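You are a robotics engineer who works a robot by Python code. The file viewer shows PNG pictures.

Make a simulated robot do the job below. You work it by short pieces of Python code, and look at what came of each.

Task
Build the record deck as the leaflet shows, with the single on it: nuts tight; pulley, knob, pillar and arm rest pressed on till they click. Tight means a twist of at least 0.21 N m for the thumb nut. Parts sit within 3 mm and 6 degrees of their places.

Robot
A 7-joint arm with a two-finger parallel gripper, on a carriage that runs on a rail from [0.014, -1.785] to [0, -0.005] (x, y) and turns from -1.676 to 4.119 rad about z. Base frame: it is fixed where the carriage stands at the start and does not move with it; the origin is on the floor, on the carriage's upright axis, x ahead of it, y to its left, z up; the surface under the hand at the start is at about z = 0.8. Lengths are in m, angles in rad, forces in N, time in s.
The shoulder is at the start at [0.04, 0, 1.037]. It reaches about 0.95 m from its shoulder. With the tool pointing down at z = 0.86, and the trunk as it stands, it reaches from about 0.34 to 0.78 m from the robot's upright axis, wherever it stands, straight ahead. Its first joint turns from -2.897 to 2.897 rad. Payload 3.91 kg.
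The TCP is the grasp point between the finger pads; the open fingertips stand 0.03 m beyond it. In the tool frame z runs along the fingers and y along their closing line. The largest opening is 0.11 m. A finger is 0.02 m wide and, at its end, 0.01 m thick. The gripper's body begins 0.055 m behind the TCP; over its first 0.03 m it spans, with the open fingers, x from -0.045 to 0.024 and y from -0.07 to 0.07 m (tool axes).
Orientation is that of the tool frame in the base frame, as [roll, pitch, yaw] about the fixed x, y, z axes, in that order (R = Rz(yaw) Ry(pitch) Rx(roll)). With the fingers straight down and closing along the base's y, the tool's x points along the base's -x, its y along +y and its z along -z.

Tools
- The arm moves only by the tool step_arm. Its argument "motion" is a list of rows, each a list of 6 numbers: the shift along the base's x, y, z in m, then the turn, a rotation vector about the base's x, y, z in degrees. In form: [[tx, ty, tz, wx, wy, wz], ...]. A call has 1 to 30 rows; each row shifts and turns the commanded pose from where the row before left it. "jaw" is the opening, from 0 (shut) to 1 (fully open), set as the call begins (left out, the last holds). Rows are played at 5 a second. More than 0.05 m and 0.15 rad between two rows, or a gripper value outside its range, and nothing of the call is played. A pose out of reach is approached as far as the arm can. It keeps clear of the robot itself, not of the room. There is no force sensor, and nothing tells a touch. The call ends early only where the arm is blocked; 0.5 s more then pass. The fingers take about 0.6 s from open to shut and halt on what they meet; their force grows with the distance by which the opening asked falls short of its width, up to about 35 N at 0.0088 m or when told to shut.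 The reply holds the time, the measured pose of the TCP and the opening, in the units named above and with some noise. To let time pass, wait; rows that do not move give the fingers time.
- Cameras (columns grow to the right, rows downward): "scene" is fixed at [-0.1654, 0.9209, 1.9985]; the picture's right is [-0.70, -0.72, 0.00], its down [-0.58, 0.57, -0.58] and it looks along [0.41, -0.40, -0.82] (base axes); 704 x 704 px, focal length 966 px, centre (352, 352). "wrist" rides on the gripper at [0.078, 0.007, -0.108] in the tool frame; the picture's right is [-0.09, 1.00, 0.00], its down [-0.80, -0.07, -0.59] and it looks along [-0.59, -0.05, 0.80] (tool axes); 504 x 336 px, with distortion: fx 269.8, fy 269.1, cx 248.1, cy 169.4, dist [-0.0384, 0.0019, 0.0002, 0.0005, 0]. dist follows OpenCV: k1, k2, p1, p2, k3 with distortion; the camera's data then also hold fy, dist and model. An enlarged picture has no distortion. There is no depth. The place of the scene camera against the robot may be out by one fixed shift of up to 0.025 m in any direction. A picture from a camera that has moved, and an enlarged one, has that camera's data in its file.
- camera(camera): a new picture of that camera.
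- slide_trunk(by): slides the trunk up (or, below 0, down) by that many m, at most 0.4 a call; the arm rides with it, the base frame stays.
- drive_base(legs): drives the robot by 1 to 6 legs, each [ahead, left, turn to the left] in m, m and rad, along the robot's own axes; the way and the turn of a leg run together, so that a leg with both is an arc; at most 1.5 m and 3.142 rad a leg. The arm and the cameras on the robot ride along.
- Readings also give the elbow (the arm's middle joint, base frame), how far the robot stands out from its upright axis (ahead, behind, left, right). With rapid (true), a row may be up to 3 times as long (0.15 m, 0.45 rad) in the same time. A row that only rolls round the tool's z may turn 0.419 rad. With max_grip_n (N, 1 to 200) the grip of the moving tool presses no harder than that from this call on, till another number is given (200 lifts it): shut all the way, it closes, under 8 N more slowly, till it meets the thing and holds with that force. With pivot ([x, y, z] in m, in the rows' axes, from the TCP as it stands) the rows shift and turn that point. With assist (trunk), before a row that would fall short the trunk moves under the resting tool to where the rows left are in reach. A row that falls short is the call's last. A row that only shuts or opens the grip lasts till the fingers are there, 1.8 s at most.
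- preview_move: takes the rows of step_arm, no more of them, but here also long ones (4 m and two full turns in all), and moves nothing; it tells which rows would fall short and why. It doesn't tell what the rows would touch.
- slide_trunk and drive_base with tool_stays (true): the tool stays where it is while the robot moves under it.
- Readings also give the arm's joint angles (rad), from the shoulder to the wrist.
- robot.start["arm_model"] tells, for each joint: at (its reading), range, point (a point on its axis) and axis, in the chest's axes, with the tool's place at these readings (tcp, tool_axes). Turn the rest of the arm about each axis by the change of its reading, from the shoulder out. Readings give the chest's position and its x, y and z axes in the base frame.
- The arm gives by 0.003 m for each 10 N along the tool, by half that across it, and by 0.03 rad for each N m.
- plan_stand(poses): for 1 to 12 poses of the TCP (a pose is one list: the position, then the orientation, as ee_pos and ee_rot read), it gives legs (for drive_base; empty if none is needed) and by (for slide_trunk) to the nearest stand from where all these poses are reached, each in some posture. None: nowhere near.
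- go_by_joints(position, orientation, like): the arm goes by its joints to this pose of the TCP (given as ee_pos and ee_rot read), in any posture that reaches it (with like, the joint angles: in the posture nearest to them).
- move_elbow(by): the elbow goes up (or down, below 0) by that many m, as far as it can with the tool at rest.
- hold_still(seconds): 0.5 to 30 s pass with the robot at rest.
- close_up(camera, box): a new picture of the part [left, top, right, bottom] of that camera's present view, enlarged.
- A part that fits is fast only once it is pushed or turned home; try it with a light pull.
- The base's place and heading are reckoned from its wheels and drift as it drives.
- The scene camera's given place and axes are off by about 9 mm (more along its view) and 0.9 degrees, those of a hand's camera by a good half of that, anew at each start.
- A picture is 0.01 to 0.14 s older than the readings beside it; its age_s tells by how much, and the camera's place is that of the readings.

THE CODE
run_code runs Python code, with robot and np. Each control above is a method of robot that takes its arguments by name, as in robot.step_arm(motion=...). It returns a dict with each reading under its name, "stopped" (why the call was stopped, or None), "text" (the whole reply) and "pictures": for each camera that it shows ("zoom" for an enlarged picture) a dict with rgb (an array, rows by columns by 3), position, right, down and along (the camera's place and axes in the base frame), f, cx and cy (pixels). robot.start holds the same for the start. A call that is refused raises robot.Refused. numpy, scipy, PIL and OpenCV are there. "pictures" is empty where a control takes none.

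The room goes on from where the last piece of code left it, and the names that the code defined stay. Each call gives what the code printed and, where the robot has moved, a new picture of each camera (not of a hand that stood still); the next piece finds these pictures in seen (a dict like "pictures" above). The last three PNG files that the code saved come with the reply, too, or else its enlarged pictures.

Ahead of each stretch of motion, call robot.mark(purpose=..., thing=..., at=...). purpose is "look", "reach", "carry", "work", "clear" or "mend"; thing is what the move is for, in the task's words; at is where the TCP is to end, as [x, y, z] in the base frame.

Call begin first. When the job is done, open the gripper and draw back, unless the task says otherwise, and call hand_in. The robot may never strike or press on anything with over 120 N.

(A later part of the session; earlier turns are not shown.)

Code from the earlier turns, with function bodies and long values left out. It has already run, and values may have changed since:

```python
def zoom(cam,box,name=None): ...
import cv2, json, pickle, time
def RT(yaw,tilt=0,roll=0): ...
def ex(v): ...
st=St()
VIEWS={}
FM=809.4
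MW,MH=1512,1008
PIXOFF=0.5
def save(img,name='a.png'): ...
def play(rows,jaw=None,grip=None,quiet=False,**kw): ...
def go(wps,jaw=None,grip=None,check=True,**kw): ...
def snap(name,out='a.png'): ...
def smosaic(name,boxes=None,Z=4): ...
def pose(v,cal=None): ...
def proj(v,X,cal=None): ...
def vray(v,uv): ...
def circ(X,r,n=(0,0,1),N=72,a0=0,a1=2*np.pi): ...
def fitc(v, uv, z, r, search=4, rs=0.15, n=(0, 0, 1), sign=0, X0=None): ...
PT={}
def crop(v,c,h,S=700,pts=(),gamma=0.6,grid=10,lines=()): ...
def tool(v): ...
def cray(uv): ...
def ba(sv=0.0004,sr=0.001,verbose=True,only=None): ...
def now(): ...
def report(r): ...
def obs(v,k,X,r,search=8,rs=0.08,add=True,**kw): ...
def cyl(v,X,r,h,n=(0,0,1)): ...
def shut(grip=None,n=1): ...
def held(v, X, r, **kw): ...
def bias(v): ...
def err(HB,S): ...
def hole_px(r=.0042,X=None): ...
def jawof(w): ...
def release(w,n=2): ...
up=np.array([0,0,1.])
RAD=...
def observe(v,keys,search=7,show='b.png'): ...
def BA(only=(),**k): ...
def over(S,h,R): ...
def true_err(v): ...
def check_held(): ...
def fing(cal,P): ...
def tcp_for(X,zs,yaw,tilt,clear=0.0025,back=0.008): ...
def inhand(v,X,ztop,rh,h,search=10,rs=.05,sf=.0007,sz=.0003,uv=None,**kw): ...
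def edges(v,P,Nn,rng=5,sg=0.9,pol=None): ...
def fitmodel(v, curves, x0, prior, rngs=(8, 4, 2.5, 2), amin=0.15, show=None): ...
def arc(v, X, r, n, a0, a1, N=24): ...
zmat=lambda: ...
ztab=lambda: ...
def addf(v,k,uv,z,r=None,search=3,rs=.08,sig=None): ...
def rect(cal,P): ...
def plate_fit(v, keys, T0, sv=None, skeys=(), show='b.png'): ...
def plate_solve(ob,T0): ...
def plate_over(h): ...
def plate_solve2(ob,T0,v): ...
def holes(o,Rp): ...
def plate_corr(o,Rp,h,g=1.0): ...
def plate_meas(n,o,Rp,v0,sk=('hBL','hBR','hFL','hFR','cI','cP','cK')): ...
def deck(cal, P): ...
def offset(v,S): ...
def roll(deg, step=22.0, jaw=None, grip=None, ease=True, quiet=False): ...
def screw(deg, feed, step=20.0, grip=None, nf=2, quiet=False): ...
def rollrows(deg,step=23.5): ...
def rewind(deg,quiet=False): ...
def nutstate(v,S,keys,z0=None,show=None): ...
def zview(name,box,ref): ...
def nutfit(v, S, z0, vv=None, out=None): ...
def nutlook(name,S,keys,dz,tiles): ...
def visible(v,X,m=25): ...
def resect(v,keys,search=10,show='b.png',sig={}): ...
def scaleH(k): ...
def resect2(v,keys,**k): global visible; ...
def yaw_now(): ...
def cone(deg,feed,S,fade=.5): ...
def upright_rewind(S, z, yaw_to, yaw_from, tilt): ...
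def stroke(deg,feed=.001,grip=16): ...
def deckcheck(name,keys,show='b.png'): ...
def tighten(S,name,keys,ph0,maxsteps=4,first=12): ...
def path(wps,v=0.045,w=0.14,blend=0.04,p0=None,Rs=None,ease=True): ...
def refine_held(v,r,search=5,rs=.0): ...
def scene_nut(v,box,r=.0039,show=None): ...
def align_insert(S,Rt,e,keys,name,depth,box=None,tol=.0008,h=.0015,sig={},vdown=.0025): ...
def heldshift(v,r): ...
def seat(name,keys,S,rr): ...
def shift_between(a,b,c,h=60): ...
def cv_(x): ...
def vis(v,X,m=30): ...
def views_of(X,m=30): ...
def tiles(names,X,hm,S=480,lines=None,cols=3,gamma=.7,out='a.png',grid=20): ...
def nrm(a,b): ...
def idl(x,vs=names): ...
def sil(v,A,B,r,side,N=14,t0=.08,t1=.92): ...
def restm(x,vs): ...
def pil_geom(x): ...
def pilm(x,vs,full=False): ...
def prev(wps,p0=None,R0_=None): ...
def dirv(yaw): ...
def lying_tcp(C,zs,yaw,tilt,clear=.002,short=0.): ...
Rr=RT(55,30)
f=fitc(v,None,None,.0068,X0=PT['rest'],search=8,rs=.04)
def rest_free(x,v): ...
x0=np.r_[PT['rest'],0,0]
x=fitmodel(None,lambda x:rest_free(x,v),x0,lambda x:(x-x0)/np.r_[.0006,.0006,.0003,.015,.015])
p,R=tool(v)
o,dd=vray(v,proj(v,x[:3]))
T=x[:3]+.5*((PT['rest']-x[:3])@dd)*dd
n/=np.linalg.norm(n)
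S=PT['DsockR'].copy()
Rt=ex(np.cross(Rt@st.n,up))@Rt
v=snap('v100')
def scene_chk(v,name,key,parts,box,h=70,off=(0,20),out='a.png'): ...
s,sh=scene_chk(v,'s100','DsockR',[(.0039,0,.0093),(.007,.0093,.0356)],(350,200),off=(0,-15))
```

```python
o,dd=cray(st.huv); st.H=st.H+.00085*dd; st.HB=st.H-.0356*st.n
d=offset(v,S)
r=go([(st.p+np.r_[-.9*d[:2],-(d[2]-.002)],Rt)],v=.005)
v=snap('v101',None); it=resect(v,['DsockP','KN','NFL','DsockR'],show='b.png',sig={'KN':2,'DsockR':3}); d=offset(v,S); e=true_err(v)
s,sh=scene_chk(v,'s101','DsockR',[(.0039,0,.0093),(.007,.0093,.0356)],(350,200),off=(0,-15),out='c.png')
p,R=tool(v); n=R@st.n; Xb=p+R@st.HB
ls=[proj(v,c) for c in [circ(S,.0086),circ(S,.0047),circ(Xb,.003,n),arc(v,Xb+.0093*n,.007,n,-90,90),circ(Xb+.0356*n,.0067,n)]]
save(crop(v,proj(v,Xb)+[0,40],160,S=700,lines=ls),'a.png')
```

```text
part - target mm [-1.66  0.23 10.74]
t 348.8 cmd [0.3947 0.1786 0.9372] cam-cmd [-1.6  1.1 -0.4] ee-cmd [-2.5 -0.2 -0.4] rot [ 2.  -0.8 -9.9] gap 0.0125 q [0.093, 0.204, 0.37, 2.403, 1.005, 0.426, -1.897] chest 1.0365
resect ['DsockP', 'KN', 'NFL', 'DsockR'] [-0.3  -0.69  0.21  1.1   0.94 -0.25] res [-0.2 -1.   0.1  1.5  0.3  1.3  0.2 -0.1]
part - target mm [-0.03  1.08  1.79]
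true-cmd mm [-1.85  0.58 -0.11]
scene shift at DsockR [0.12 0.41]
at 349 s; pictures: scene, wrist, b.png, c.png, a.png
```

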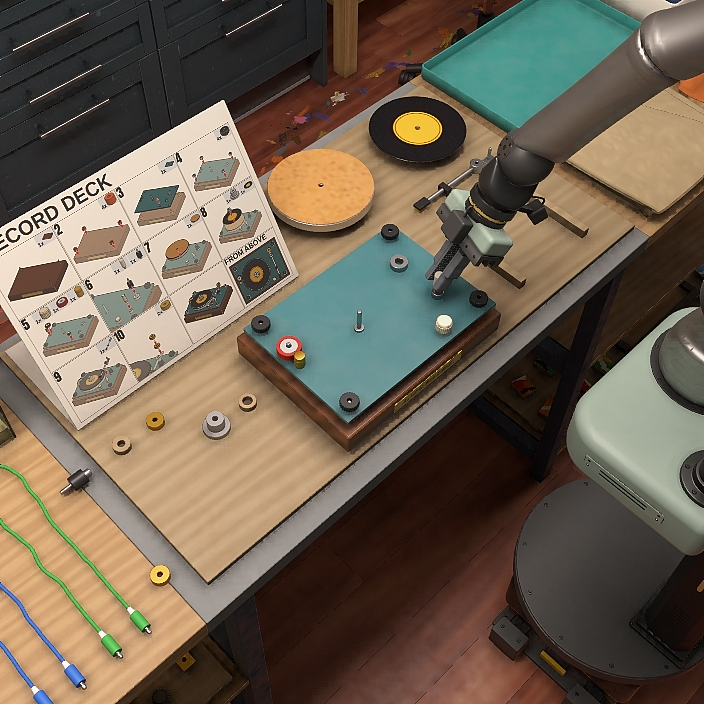

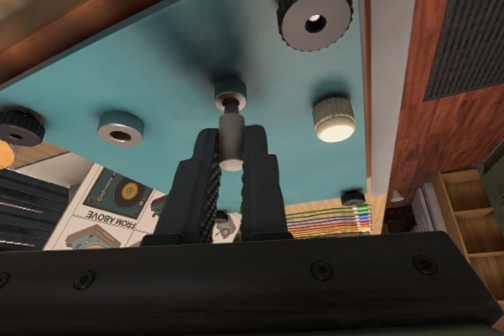

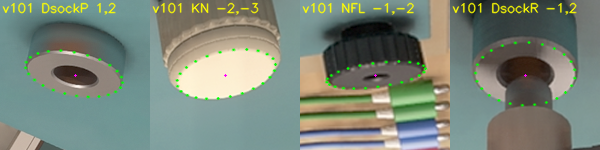

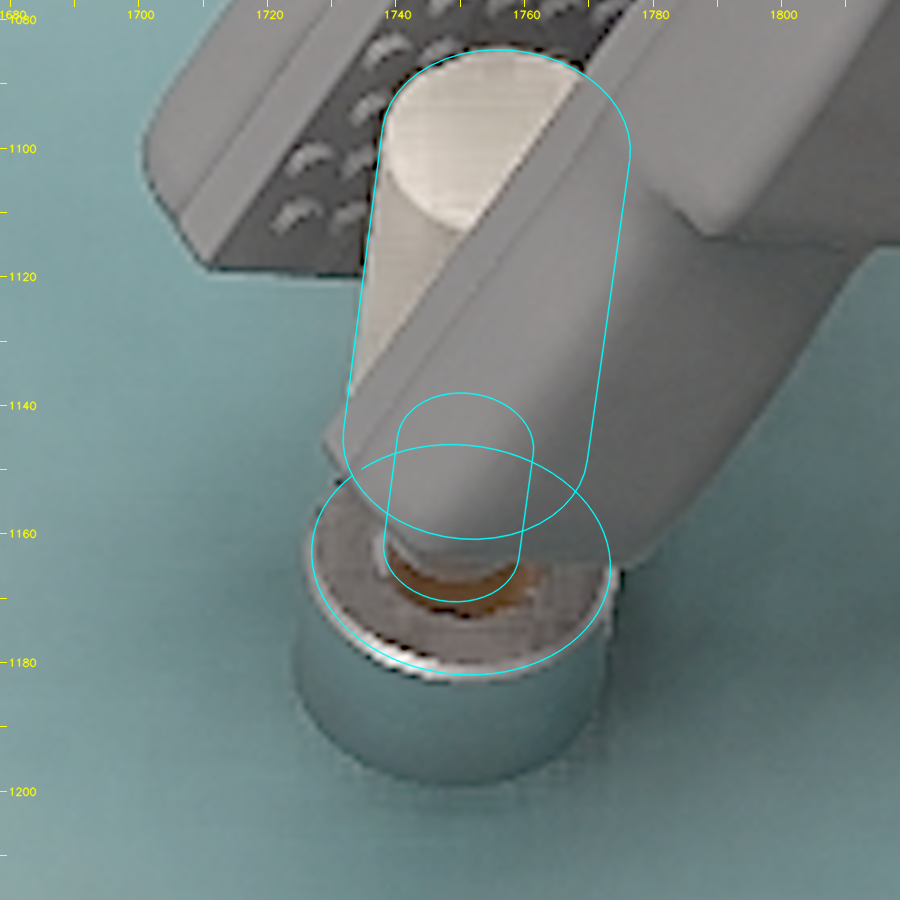

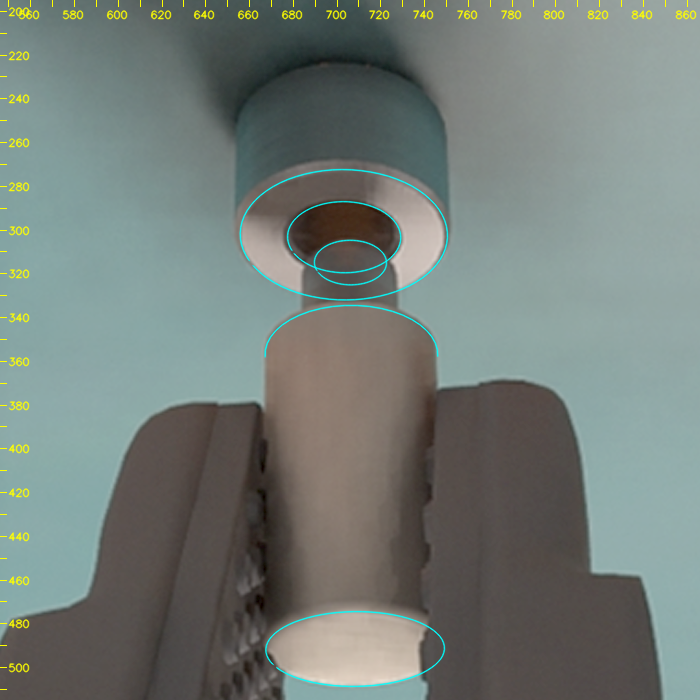

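```python
corr=np.array([.0002,-.0009,0])
r=go([(st.p+corr,Rt),(st.p+corr-(d[2]+.0055)*up,Rt)],v=.0025,blend=.0005)
def rest_view(name):
    v=snap(name,None); it=resect(v,['DsockP','KN','NFL','NFR'],show=None,sig={'KN':2}); d=offset(v,S); e=true_err(v)
    p,R=tool(v); n=R@st.n; Xb=p+R@st.HB
    ls=[proj(v,c) for c in [circ(S,.0086),circ(S,.0047),circ(Xb,.003,n),arc(v,Xb+.0093*n,.007,n,-90,90),circ(Xb+.0356*n,.0067,n)]]
    save(crop(v,proj(v,Xb)+[0,40],160,S=700,lines=ls),'a.png'); return v,d
v,d=rest_view('v102')
```

```text
t 350.1 cmd [0.3949 0.1777 0.9299] cam-cmd [-1.   1.1 -1.2] ee-cmd [-2.5  0.5  0.4] rot [-1.1 -0.5 -9.1] gap 0.0125 q [0.103, 0.227, 0.379, 2.409, 1.038, 0.407, -1.939] chest 1.0365
resect ['DsockP', 'KN', 'NFL', 'NFR'] [-1.24  0.44  0.3  -0.    0.67 -8.1 ] res [ -0.1  -0.6   1.2   1.1  -8.4 -13.5   0.1   0.2]
part - target mm [ 0.78  0.64 -6.34]
true-cmd mm [-1.24  1.04 -0.95]
at 350 s; pictures: scene, wrist, a.png
```

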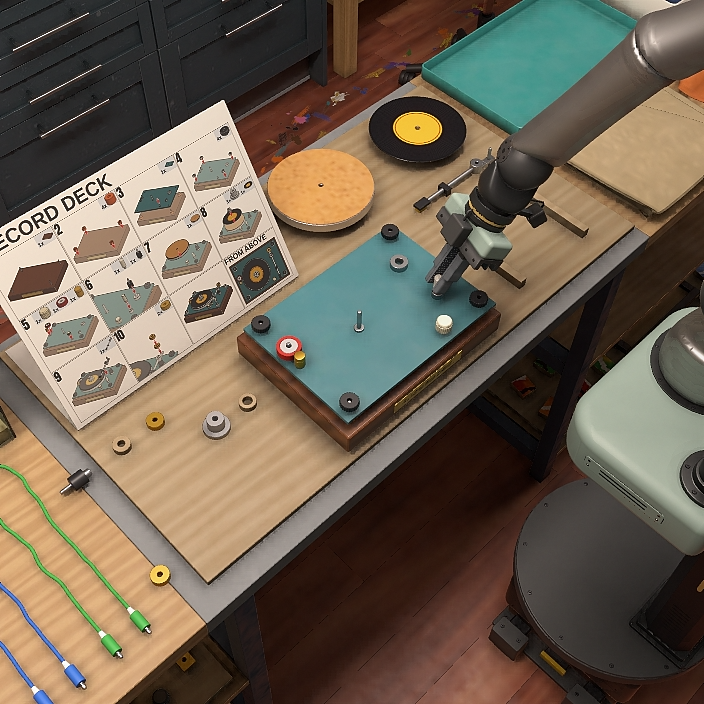

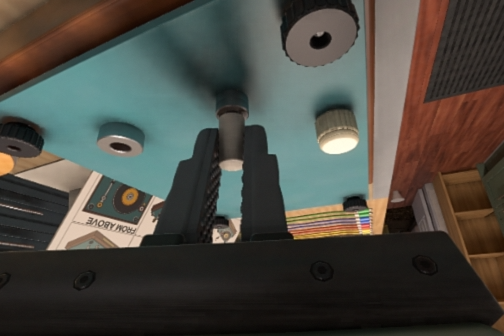

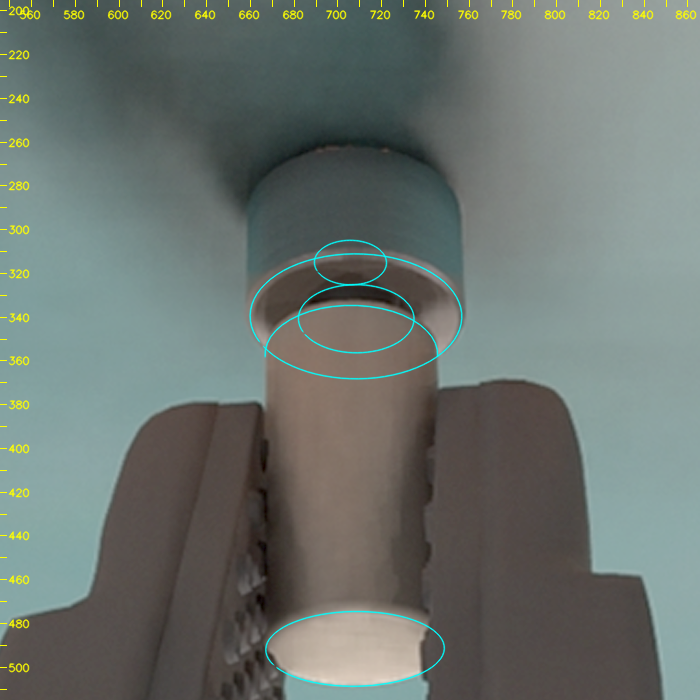

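```python
robot.mark(purpose='work',thing='arm rest',at=list(st.p-.0095*up))
ptouch=st.p+np.array([-.0004,-.0004,-.0028]); fw=dirv(72)
r=go([(ptouch,Rt),(ptouch-.0066*up+.0008*fw,Rt)],v=.002,blend=.0005)
v,d=rest_view('v103')
```

```text
t 351.6 cmd [0.3947 0.1781 0.9205] cam-cmd [-0.9  0.4  7.1] ee-cmd [-2.  -0.1  6.3] rot [ 7.6  1.  -9.7] gap 0.0124 q [0.112, 0.241, 0.386, 2.409, 1.059, 0.403, -1.967] chest 1.0358
resect ['DsockP', 'KN', 'NFL', 'NFR'] [-0.93 -0.36 -0.45 -0.2   0.58 -0.42] res [-0.2 -5.1 -0.2 -0.1 -0.1  0.1  0.2  0.1]
part - target mm [ 0.11  0.22 -8.12]
true-cmd mm [-1.76  0.27  6.67]
at 352 s; pictures: scene, wrist, a.png
```

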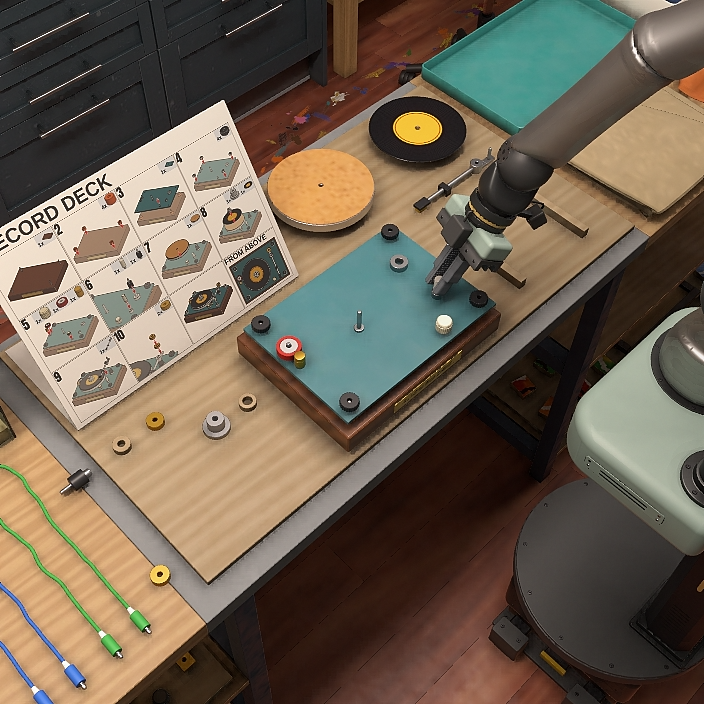

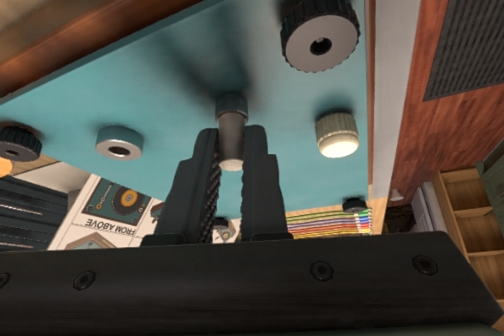

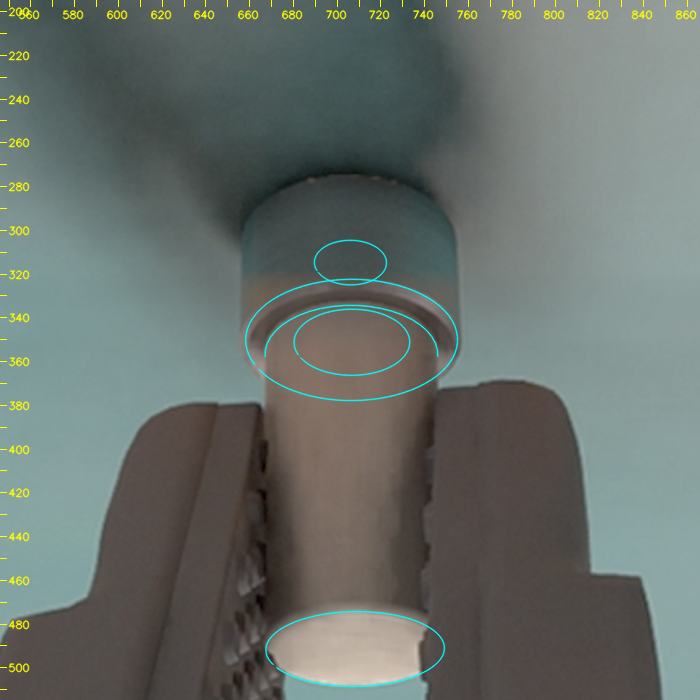

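```python
p=zoom('wrist',[214,92,256,120])
im=(255*(p['rgb']/255.)**.6).astype(np.uint8); save(cv2.resize(im,None,fx=2,fy=2,interpolation=cv2.INTER_CUBIC),'a.png')
s,sh=scene_chk(v,'s103','DsockP',[(.0039,0,.0093),(.007,.0093,.0356)],(350,200),off=(0,-15),out='c.png')
T=[crop(VIEWS[k],(706,320),70,S=500,gamma=.55) for k in('v101','v102','v103')]; save(np.hstack(T),'b.png')
```

```text
scene shift at DsockP [0.19 0.19]
at 352 s; pictures: a.png, c.png, b.png
```

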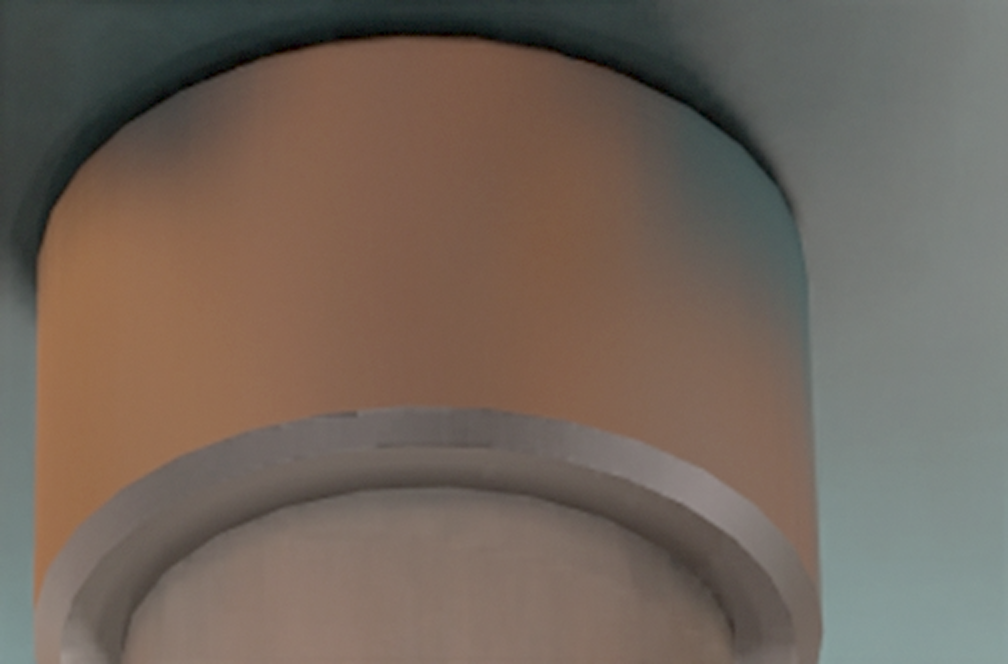

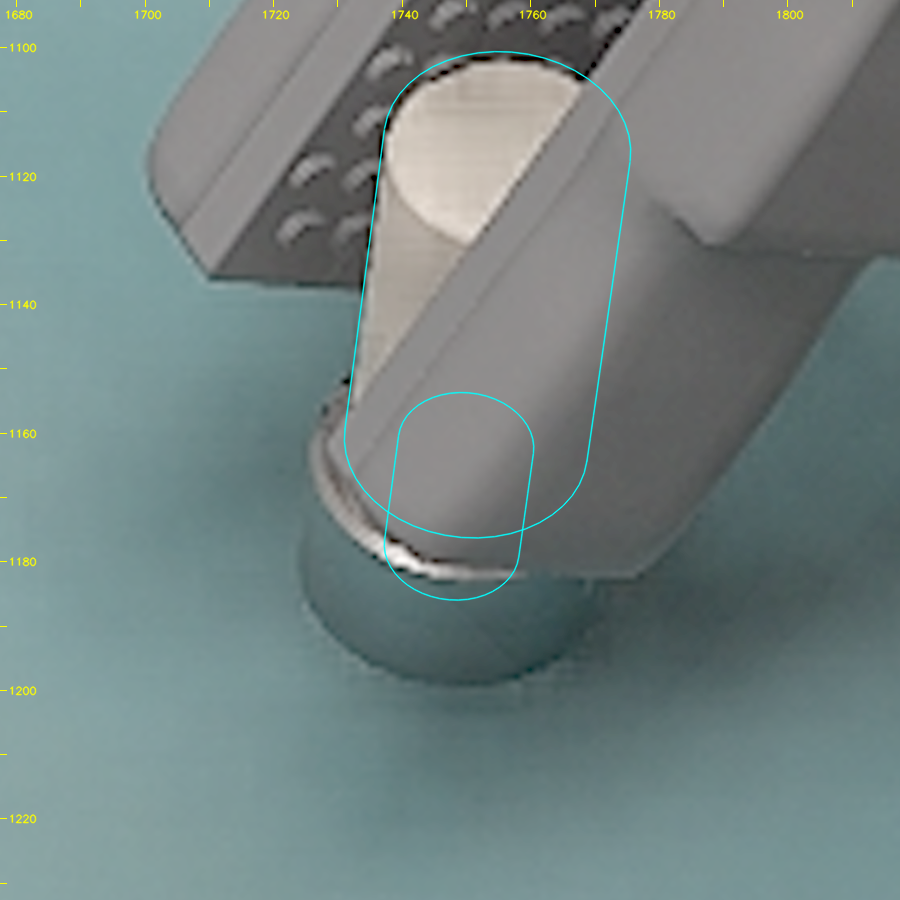

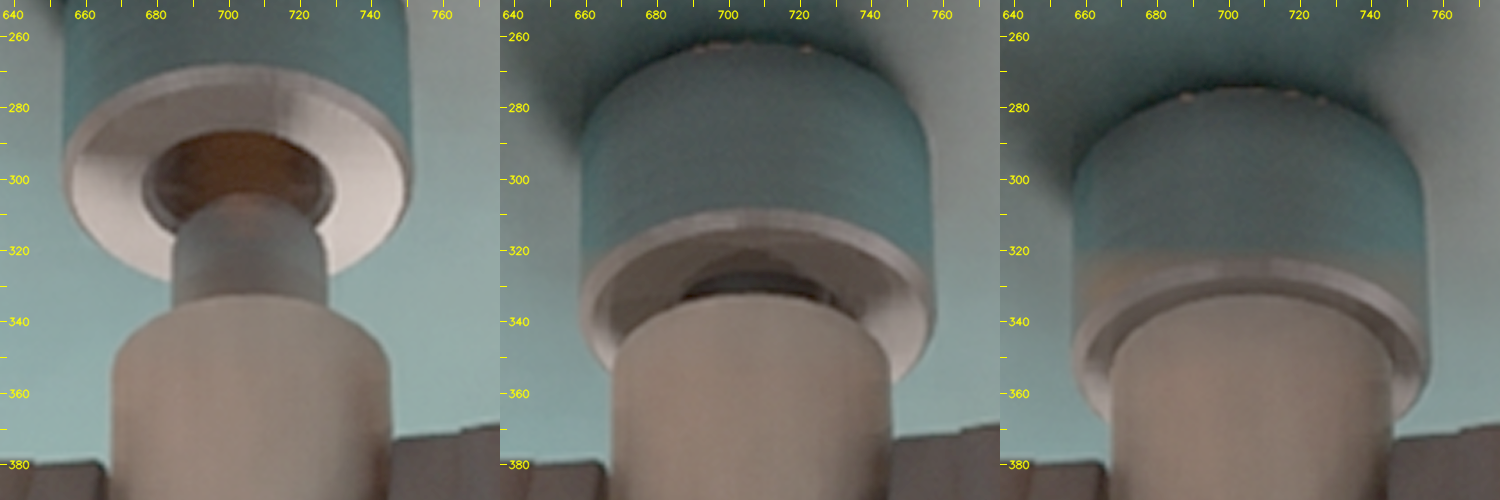

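```python
r=go([(ptouch+.0040*up-.0003*fw,Rt)],v=.003)
v,d=rest_view('v104')
T=[crop(VIEWS[k],(706,320),70,S=500,gamma=.55) for k in('v103','v104')]; save(np.hstack(T),'b.png')
```

```text
t 353.0 cmd [0.3944 0.177  0.9311] cam-cmd [-1.6  0.1 -0.1] ee-cmd [-1.3  0.6 -1.1] rot [  2.2   0.4 -10.8] gap 0.0125 q [0.103, 0.225, 0.379, 2.407, 1.033, 0.41, -1.934] chest 1.0373
resect ['DsockP', 'KN', 'NFL', 'NFR'] [ 0.52  1.17 -0.23 -0.64  0.23  0.31] res [-0.1 -5.6 -0.2 -0.   3.9 -0.7 -0.1  0.4]
part - target mm [ 0.48  0.16 -4.56]
true-cmd mm [-1.05  1.25 -0.37]
at 353 s; pictures: scene, wrist, a.png, b.png
```

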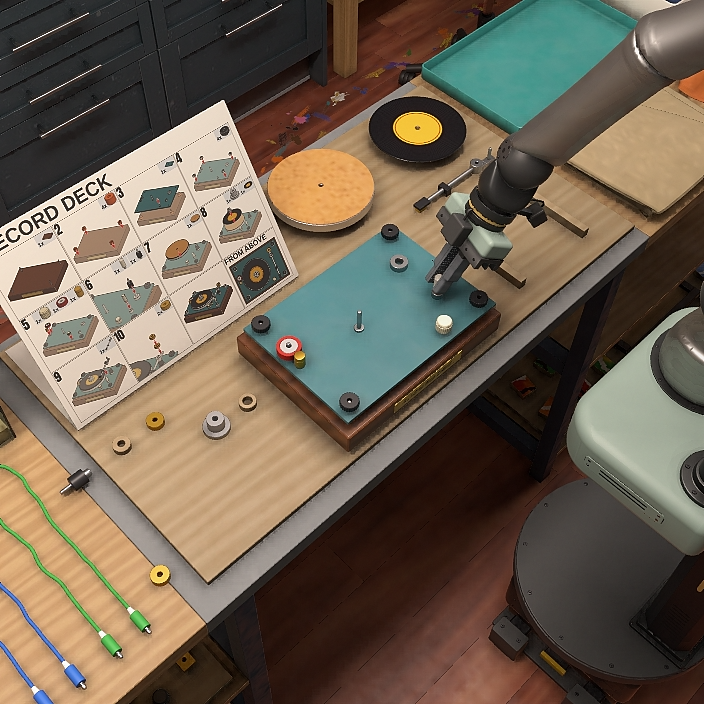

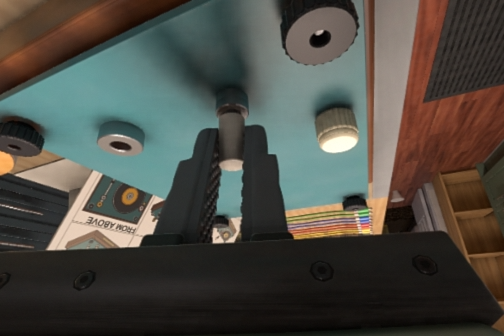

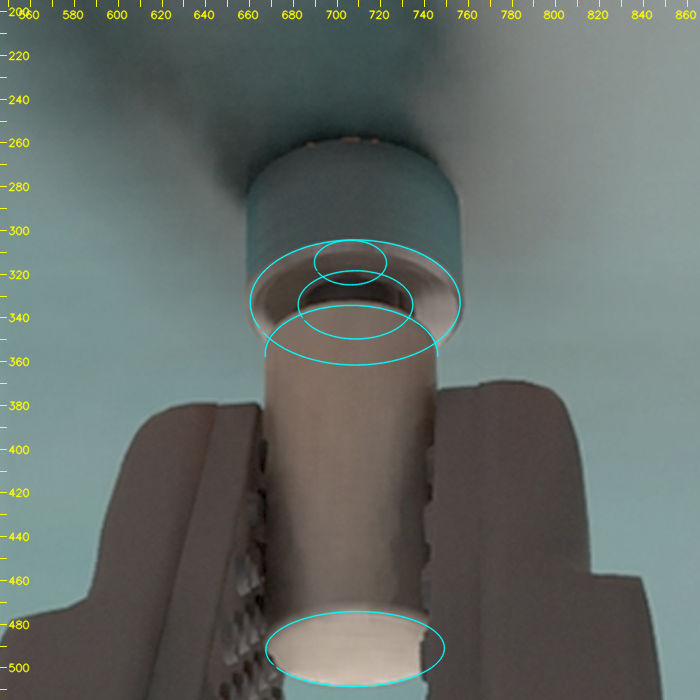

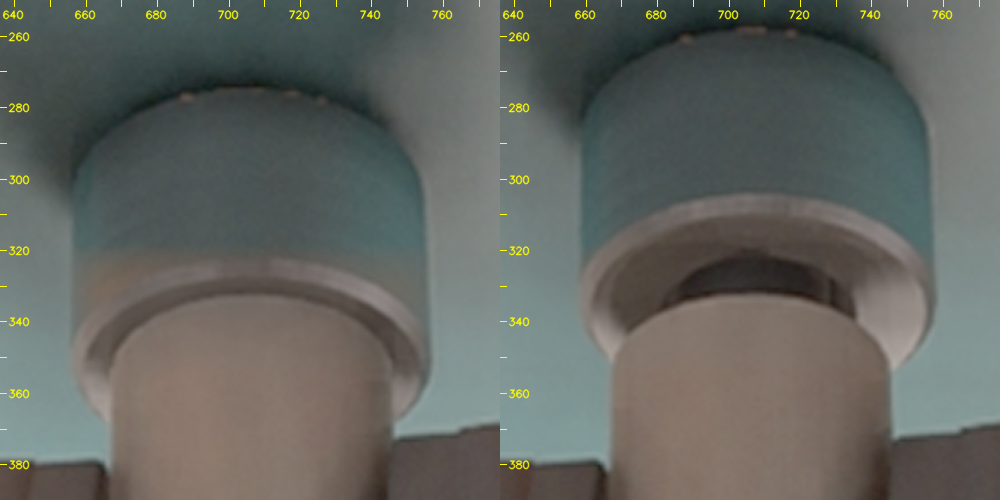

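```python
robot.mark(purpose='mend',thing='arm rest',at=list(ptouch-.009*up))
p0=st.p.copy()
r=go([(p0+.011*up,Rt),(p0+.0068*up,Rt)],v=.004,blend=.0005)
v,d=rest_view('v105')
it=resect(v,['DsockP','KN','NFL','DsockR','NFR'],show='b.png',sig={'KN':2,'DsockR':2,'NFR':2}); d=offset(v,S)
s,sh=scene_chk(v,'s105','DsockR',[(.0039,0,.0093),(.007,.0093,.0356)],(350,200),off=(0,-15),out='c.png')
```

```text
t 354.4 cmd [0.3944 0.177  0.9379] cam-cmd [-1.4  0.9 -2.5] ee-cmd [-1.9  0.6 -2.2] rot [  3.3   0.2 -11.2] gap 0.0125 q [0.099, 0.208, 0.372, 2.405, 1.009, 0.426, -1.904] chest 1.0372
resect ['DsockP', 'KN', 'NFL', 'NFR'] [-0.12  0.    0.81 -0.24  0.38 -0.14] res [-0.8 -4.3 -0.   0.   0.6 -0.4  0.2  0.5]
part - target mm [ 0.05 -0.1   0.86]
true-cmd mm [-1.48  1.   -1.75]
resect ['DsockP', 'KN', 'NFL', 'DsockR', 'NFR'] [-0.15 -0.29  0.36  0.52  0.98 -0.21] res [-0.4 -1.4  0.   1.1  0.6  0.4  0.1 -0.4  0.2  2.2]
part - target mm [-0.03 -0.32  0.48]
scene shift at DsockR [0.15 0.41]
at 354 s; pictures: scene, wrist, a.png, b.png, c.png
```

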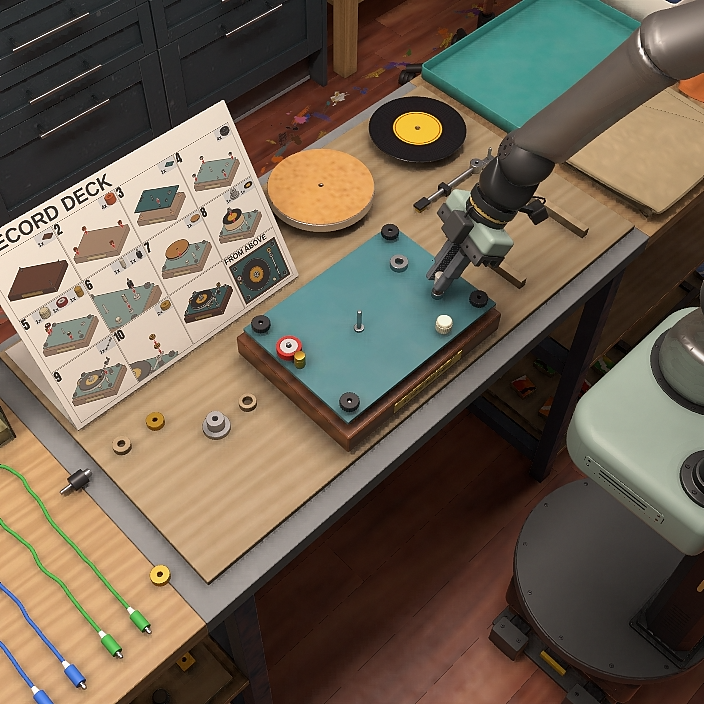

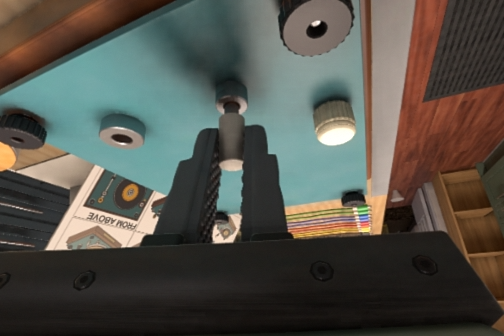

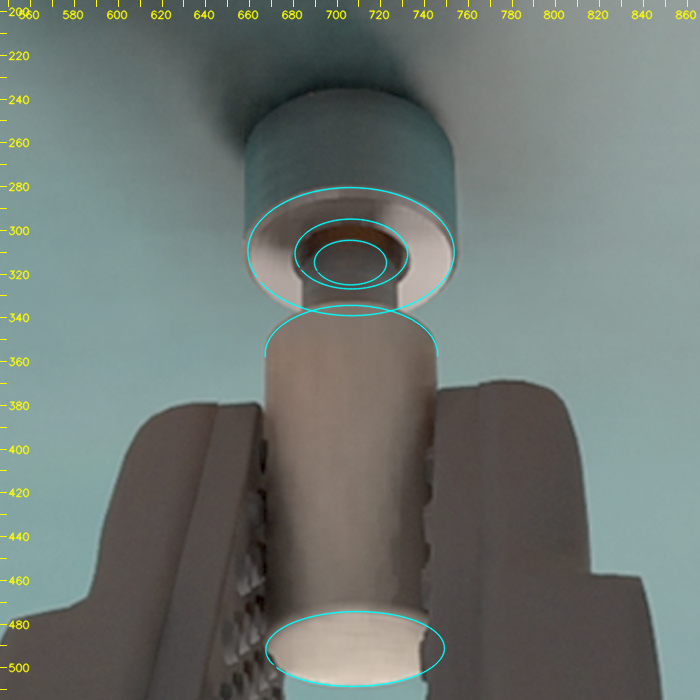

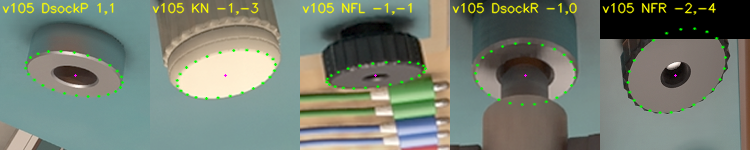

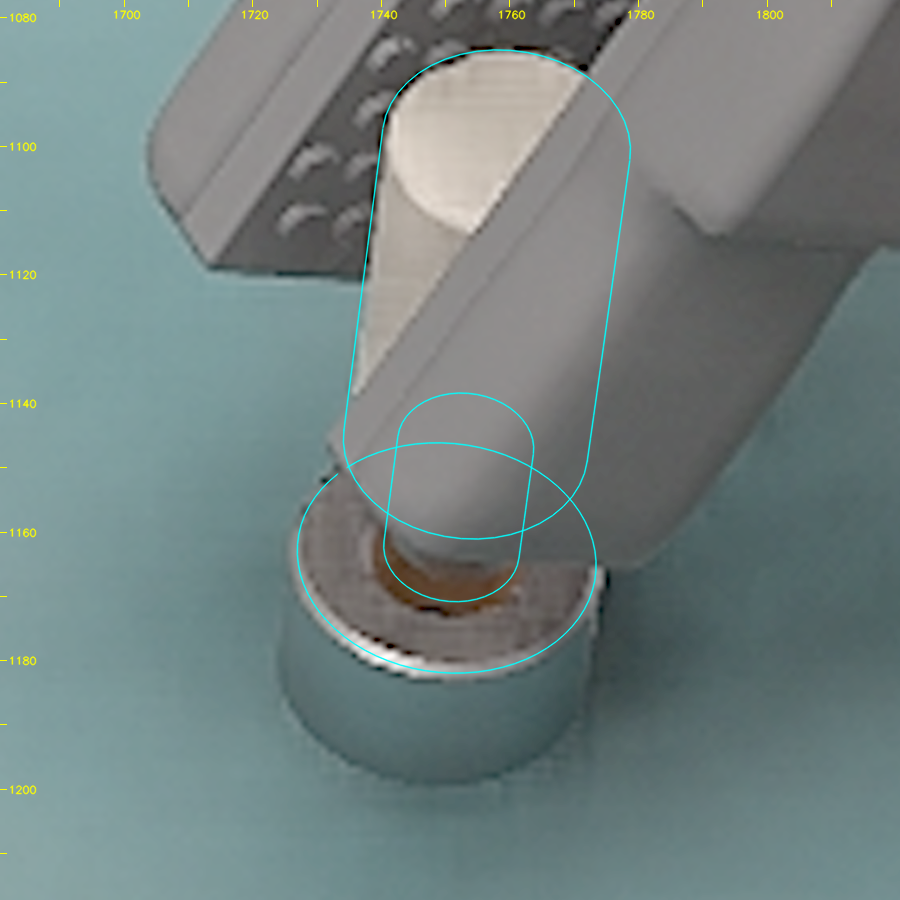

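```python
robot.mark(purpose='work',thing='arm rest',at=[.3946,.1783,.918])
ptouch=np.array([.3943,.1771,.9285])
r=go([(ptouch,Rt,.003),(ptouch-.0103*up+.0014*fw,Rt,.0025)],blend=.0005)
v,d=rest_view('v106')
T=[crop(VIEWS[k],(706,320),70,S=500,gamma=.55) for k in('v103','v106')]; save(np.hstack(T),'b.png')
```

```text
t 356.3 cmd [0.3947 0.1784 0.9182] cam-cmd [-2.5 -0.4  8.5] ee-cmd [-2.3 -0.6  8.3] rot [10.1 -2.1 -9.6] gap 0.0124 q [0.119, 0.243, 0.391, 2.41, 1.068, 0.401, -1.979] chest 1.0378
resect ['DsockP', 'KN', 'NFL', 'NFR'] [ 0.66 -0.    0.37  0.    0.2  -0.12] res [-0.4 -5.1  0.  -0.   0.5 -0.1 -0.   0.4]
part - target mm [ 0.19  0.36 -8.21]
true-cmd mm [-1.68  0.04  8.91]
at 356 s; pictures: scene, wrist, a.png, b.png
```

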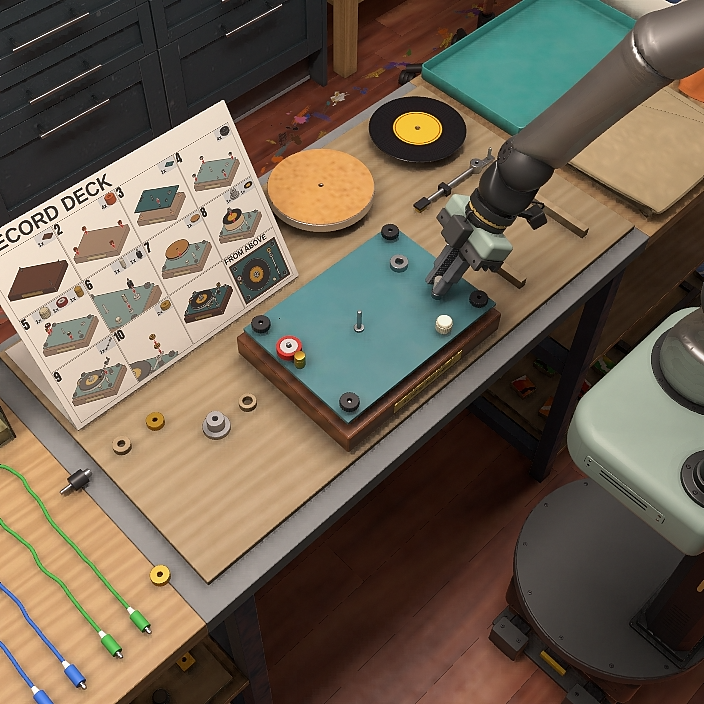

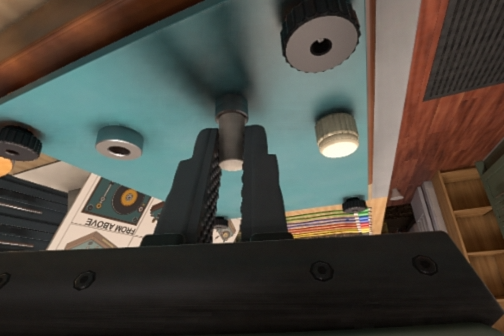

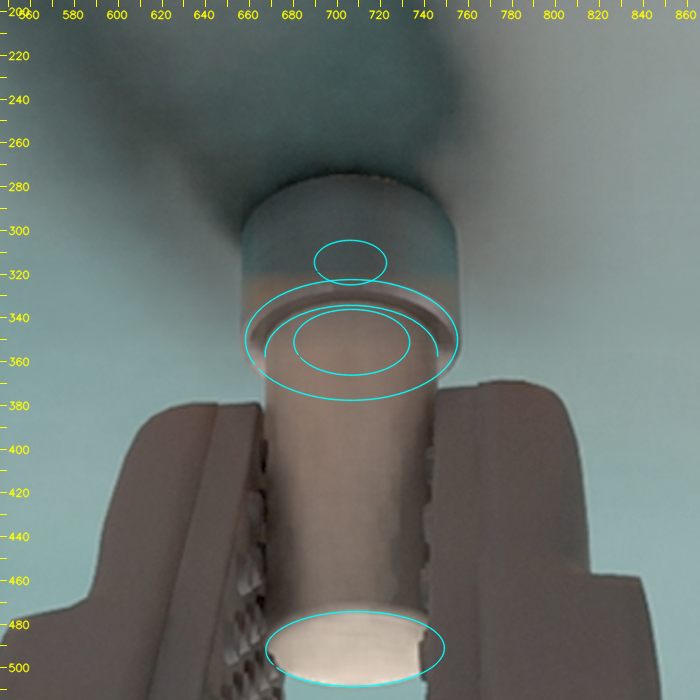

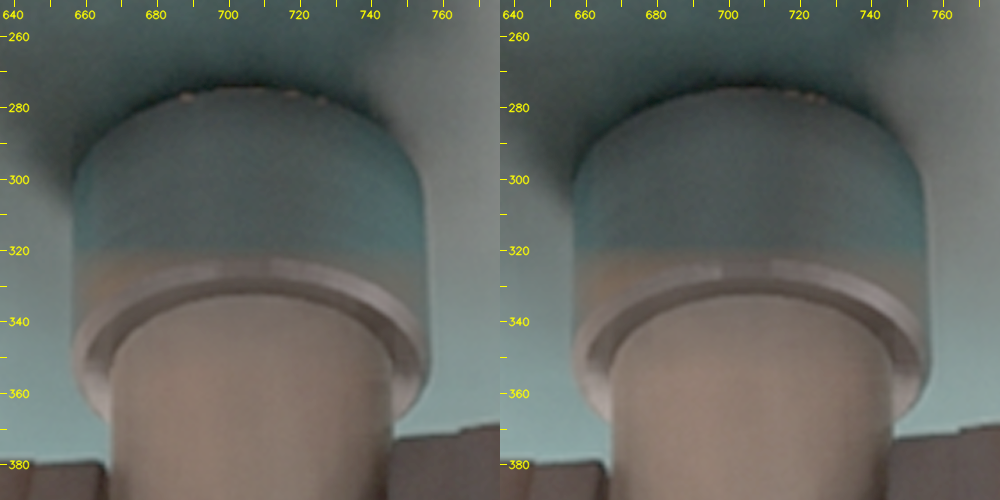

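```python
r=go([(np.array([.3943,.1771,.9297]),Rt)],v=.003)
v,d=rest_view('v107')
T=[crop(VIEWS[k],(706,320),70,S=500,gamma=.55) for k in('v106','v107')]; save(np.hstack(T),'b.png')
```

```text
t 357.7 cmd [0.3943 0.1771 0.9297] cam-cmd [-2.3  1.   0.1] ee-cmd [-2.   0.2 -1. ] rot [ 2.3 -1.7 -9.1] gap 0.0125 q [0.108, 0.229, 0.382, 2.409, 1.038, 0.405, -1.941] chest 1.0371
resect ['DsockP', 'KN', 'NFL', 'NFR'] [ 0.72  0.56  0.05 -1.22  0.15 -1.17] res [-0.4 -5.7 -0.1  0.1 -0.2 -1.2  0.2  0.5]
part - target mm [ 0.17  0.41 -5.64]
true-cmd mm [-1.27  1.43 -0.03]
at 358 s; pictures: scene, wrist, a.png, b.png
```

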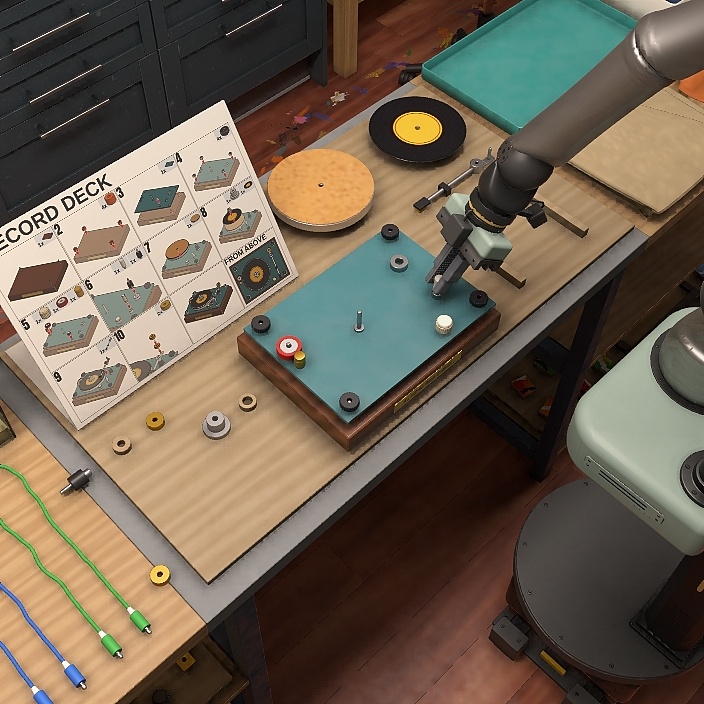

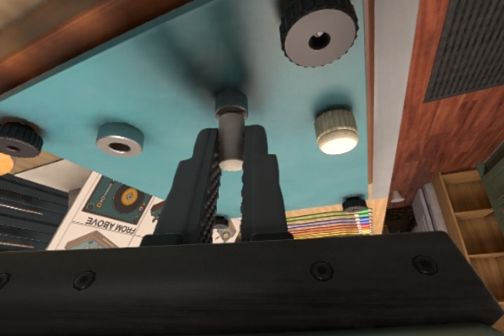

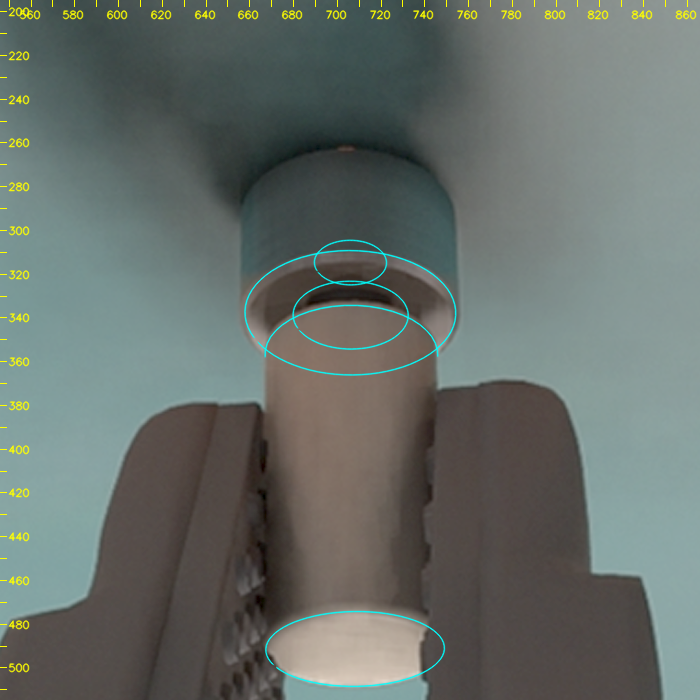

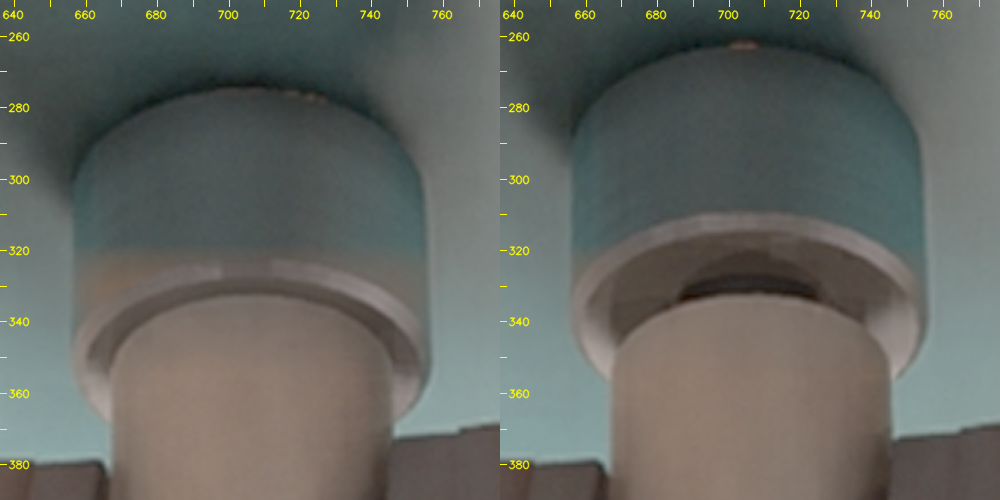

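```python
def sock_y(v,ref='v106',c=(706,272),h=(40,16)):
    a=VIEWS[ref]['rgb'].astype(np.float32).mean(2); b=v['rgb'].astype(np.float32).mean(2)
    pa=a[230:315,690:722].mean(1); pb=b[200:315,690:722].mean(1)
    ga=np.convolve(np.gradient(pa),np.ones(3)/3,'same'); 
    return None
def gap_px(v):
    # front edge of the socket's chamfer, column through the axis
    b=v['rgb'].astype(np.float32)[:,694:720]; g=(b[...,0]-b[...,2]*.8).mean(1)+b.mean((1,2))*.5
    d=np.gradient(np.convolve(g,[.25,.5,.25],'same')); lo,hi=280,328
    i=lo+np.argmax(d[lo:hi]); return i+.5*(d[i-1]-d[i+1])/(d[i-1]-2*d[i]+d[i+1])
for k in('v102','v103','v104','v105','v106','v107'): print(k,round(gap_px(VIEWS[k]),1))
robot.mark(purpose='mend',thing='arm rest',at=[.3943,.1771,.9285])
r=go([(np.array([.3943,.1771,.9470]),Rt,.006),(np.array([.3943,.1771,.9385]),Rt,.004)],blend=.0005)
v,d=rest_view('v108')
it=resect(v,['DsockP','KN','NFL','DsockR','NFR'],show=None,sig={'KN':2,'DsockR':2,'NFR':2}); d=offset(v,S)
```

```text
v102 308.7
v103 321.9
v104 304.5
v105 280.0
v106 320.0
v107 309.6
t 359.4 cmd [0.3943 0.1771 0.9385] cam-cmd [-1.4  1.4  0.5] ee-cmd [-1.7  2.4  0. ] rot [ 3.4 -3.3 -8.5] gap 0.0125 q [0.098, 0.206, 0.372, 2.402, 1.0, 0.428, -1.894] chest 1.037
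resect ['DsockP', 'KN', 'NFL', 'NFR'] [ 0.46  0.46 -0.53 -1.03  0.14 -0.5 ] res [-0.1 -7.4 -0.4 -0.2 -0.1 -0.7  0.1  0.4]
part - target mm [0.71 0.8  3.01]
true-cmd mm [-0.72  1.82 -0.17]
resect ['DsockP', 'KN', 'NFL', 'DsockR', 'NFR'] [ 0.43  0.29 -0.85 -0.43  0.39 -0.58] res [ 0.  -5.6 -0.4  0.5 -0.1 -0.2  0.1 -1.6  0.1  1.4]
part - target mm [0.66 0.69 2.75]
at 359 s; pictures: scene, wrist, a.png
```

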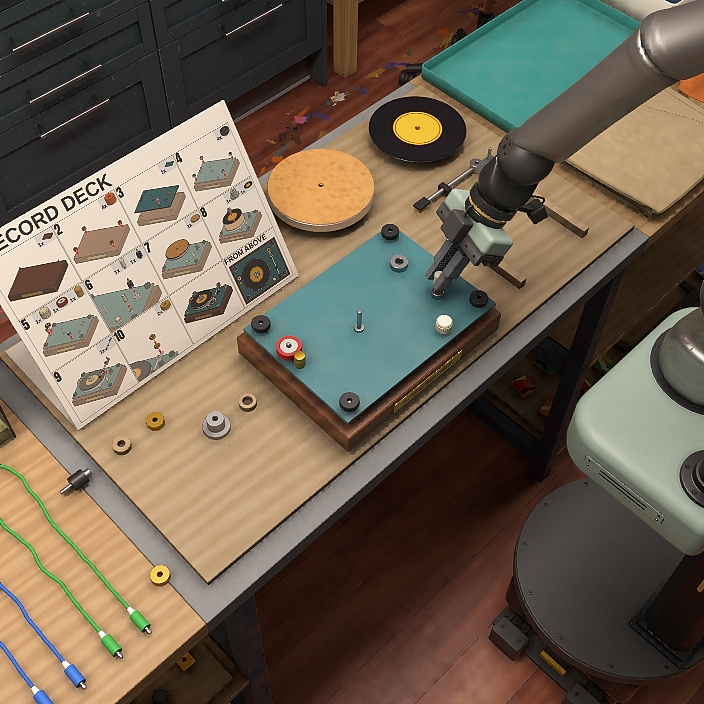

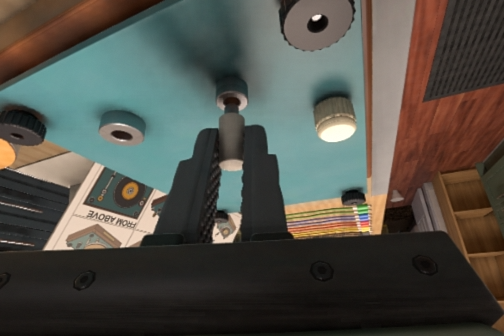

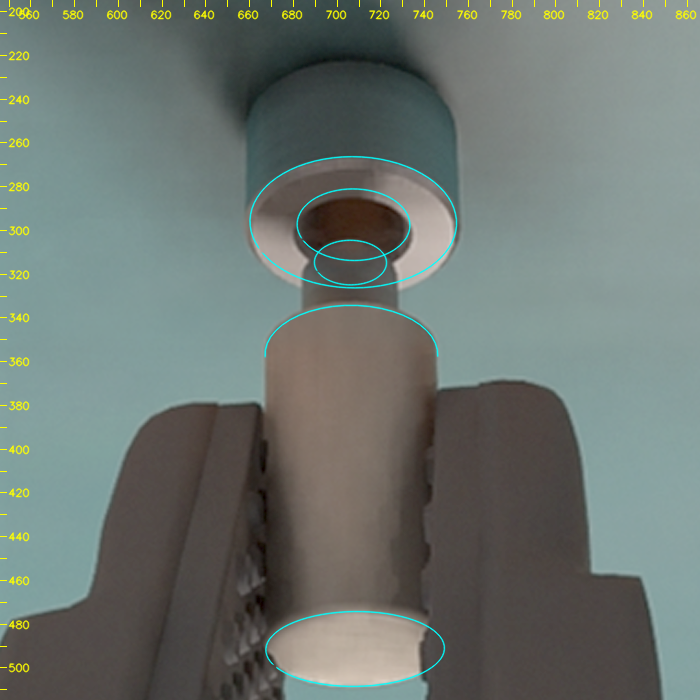

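```python
robot.mark(purpose='work',thing='arm rest',at=[.394,.1765,.921])
def quick(name='q'):
    p=robot.close_up(camera='wrist',box=[190,70,280,130])['pictures']['zoom']
    s=FM/p['f']; M=np.array([[s,0,MW/2-s*p['cx']+(s-1)*PIXOFF],[0,s,1008/2-s*p['cy']+(s-1)*PIXOFF]])
    return dict(rgb=cv2.warpAffine(p['rgb'],M,(MW,1008),flags=cv2.INTER_AREA))
q=quick(); print('check',gap_px(q),gap_px(v))
xy=np.array([.3939,.1765])
r=go([(np.r_[xy,.938],Rt),(np.r_[xy,.9305],Rt)],v=.0025,blend=.0005)
Q=[]
q=quick(); Q.append(q); print(st.p[2],round(gap_px(q),1))
for z in np.arange(.9295,.9240,-.001):
    r=play([[0,0,float(z-st.p[2]),0,0,0]],quiet=True); q=quick(); Q.append(q); print(round(z,4),'edge px',round(gap_px(q),1),'ee z',round(r['ee_pos'][2],4))
save(np.hstack([crop(q,(706,320),60,S=210,gamma=.55) for q in Q]),'a.png')
```

```text
check 292.16527377454776 304.9108623250047
t 360.8 cmd [0.3939 0.1765 0.9305] cam-cmd [-0.4  0.9 -0.1] ee-cmd [-2.   1.3  0.9] rot [  5.5  -3.9 -11.4] gap 0.0125 q [0.113, 0.222, 0.384, 2.412, 1.045, 0.41, -1.948] chest 1.0371
0.9305 304.2
0.9295 edge px 310.0 ee z 0.9293
0.9285 edge px 318.6 ee z 0.9276
0.9275 edge px 318.5 ee z 0.9276
0.9265 edge px 321.9 ee z 0.9267
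0.9255 edge px 322.0 ee z 0.9267
0.9245 edge px 322.0 ee z 0.9267
at 363 s; pictures: scene, wrist, a.png
```

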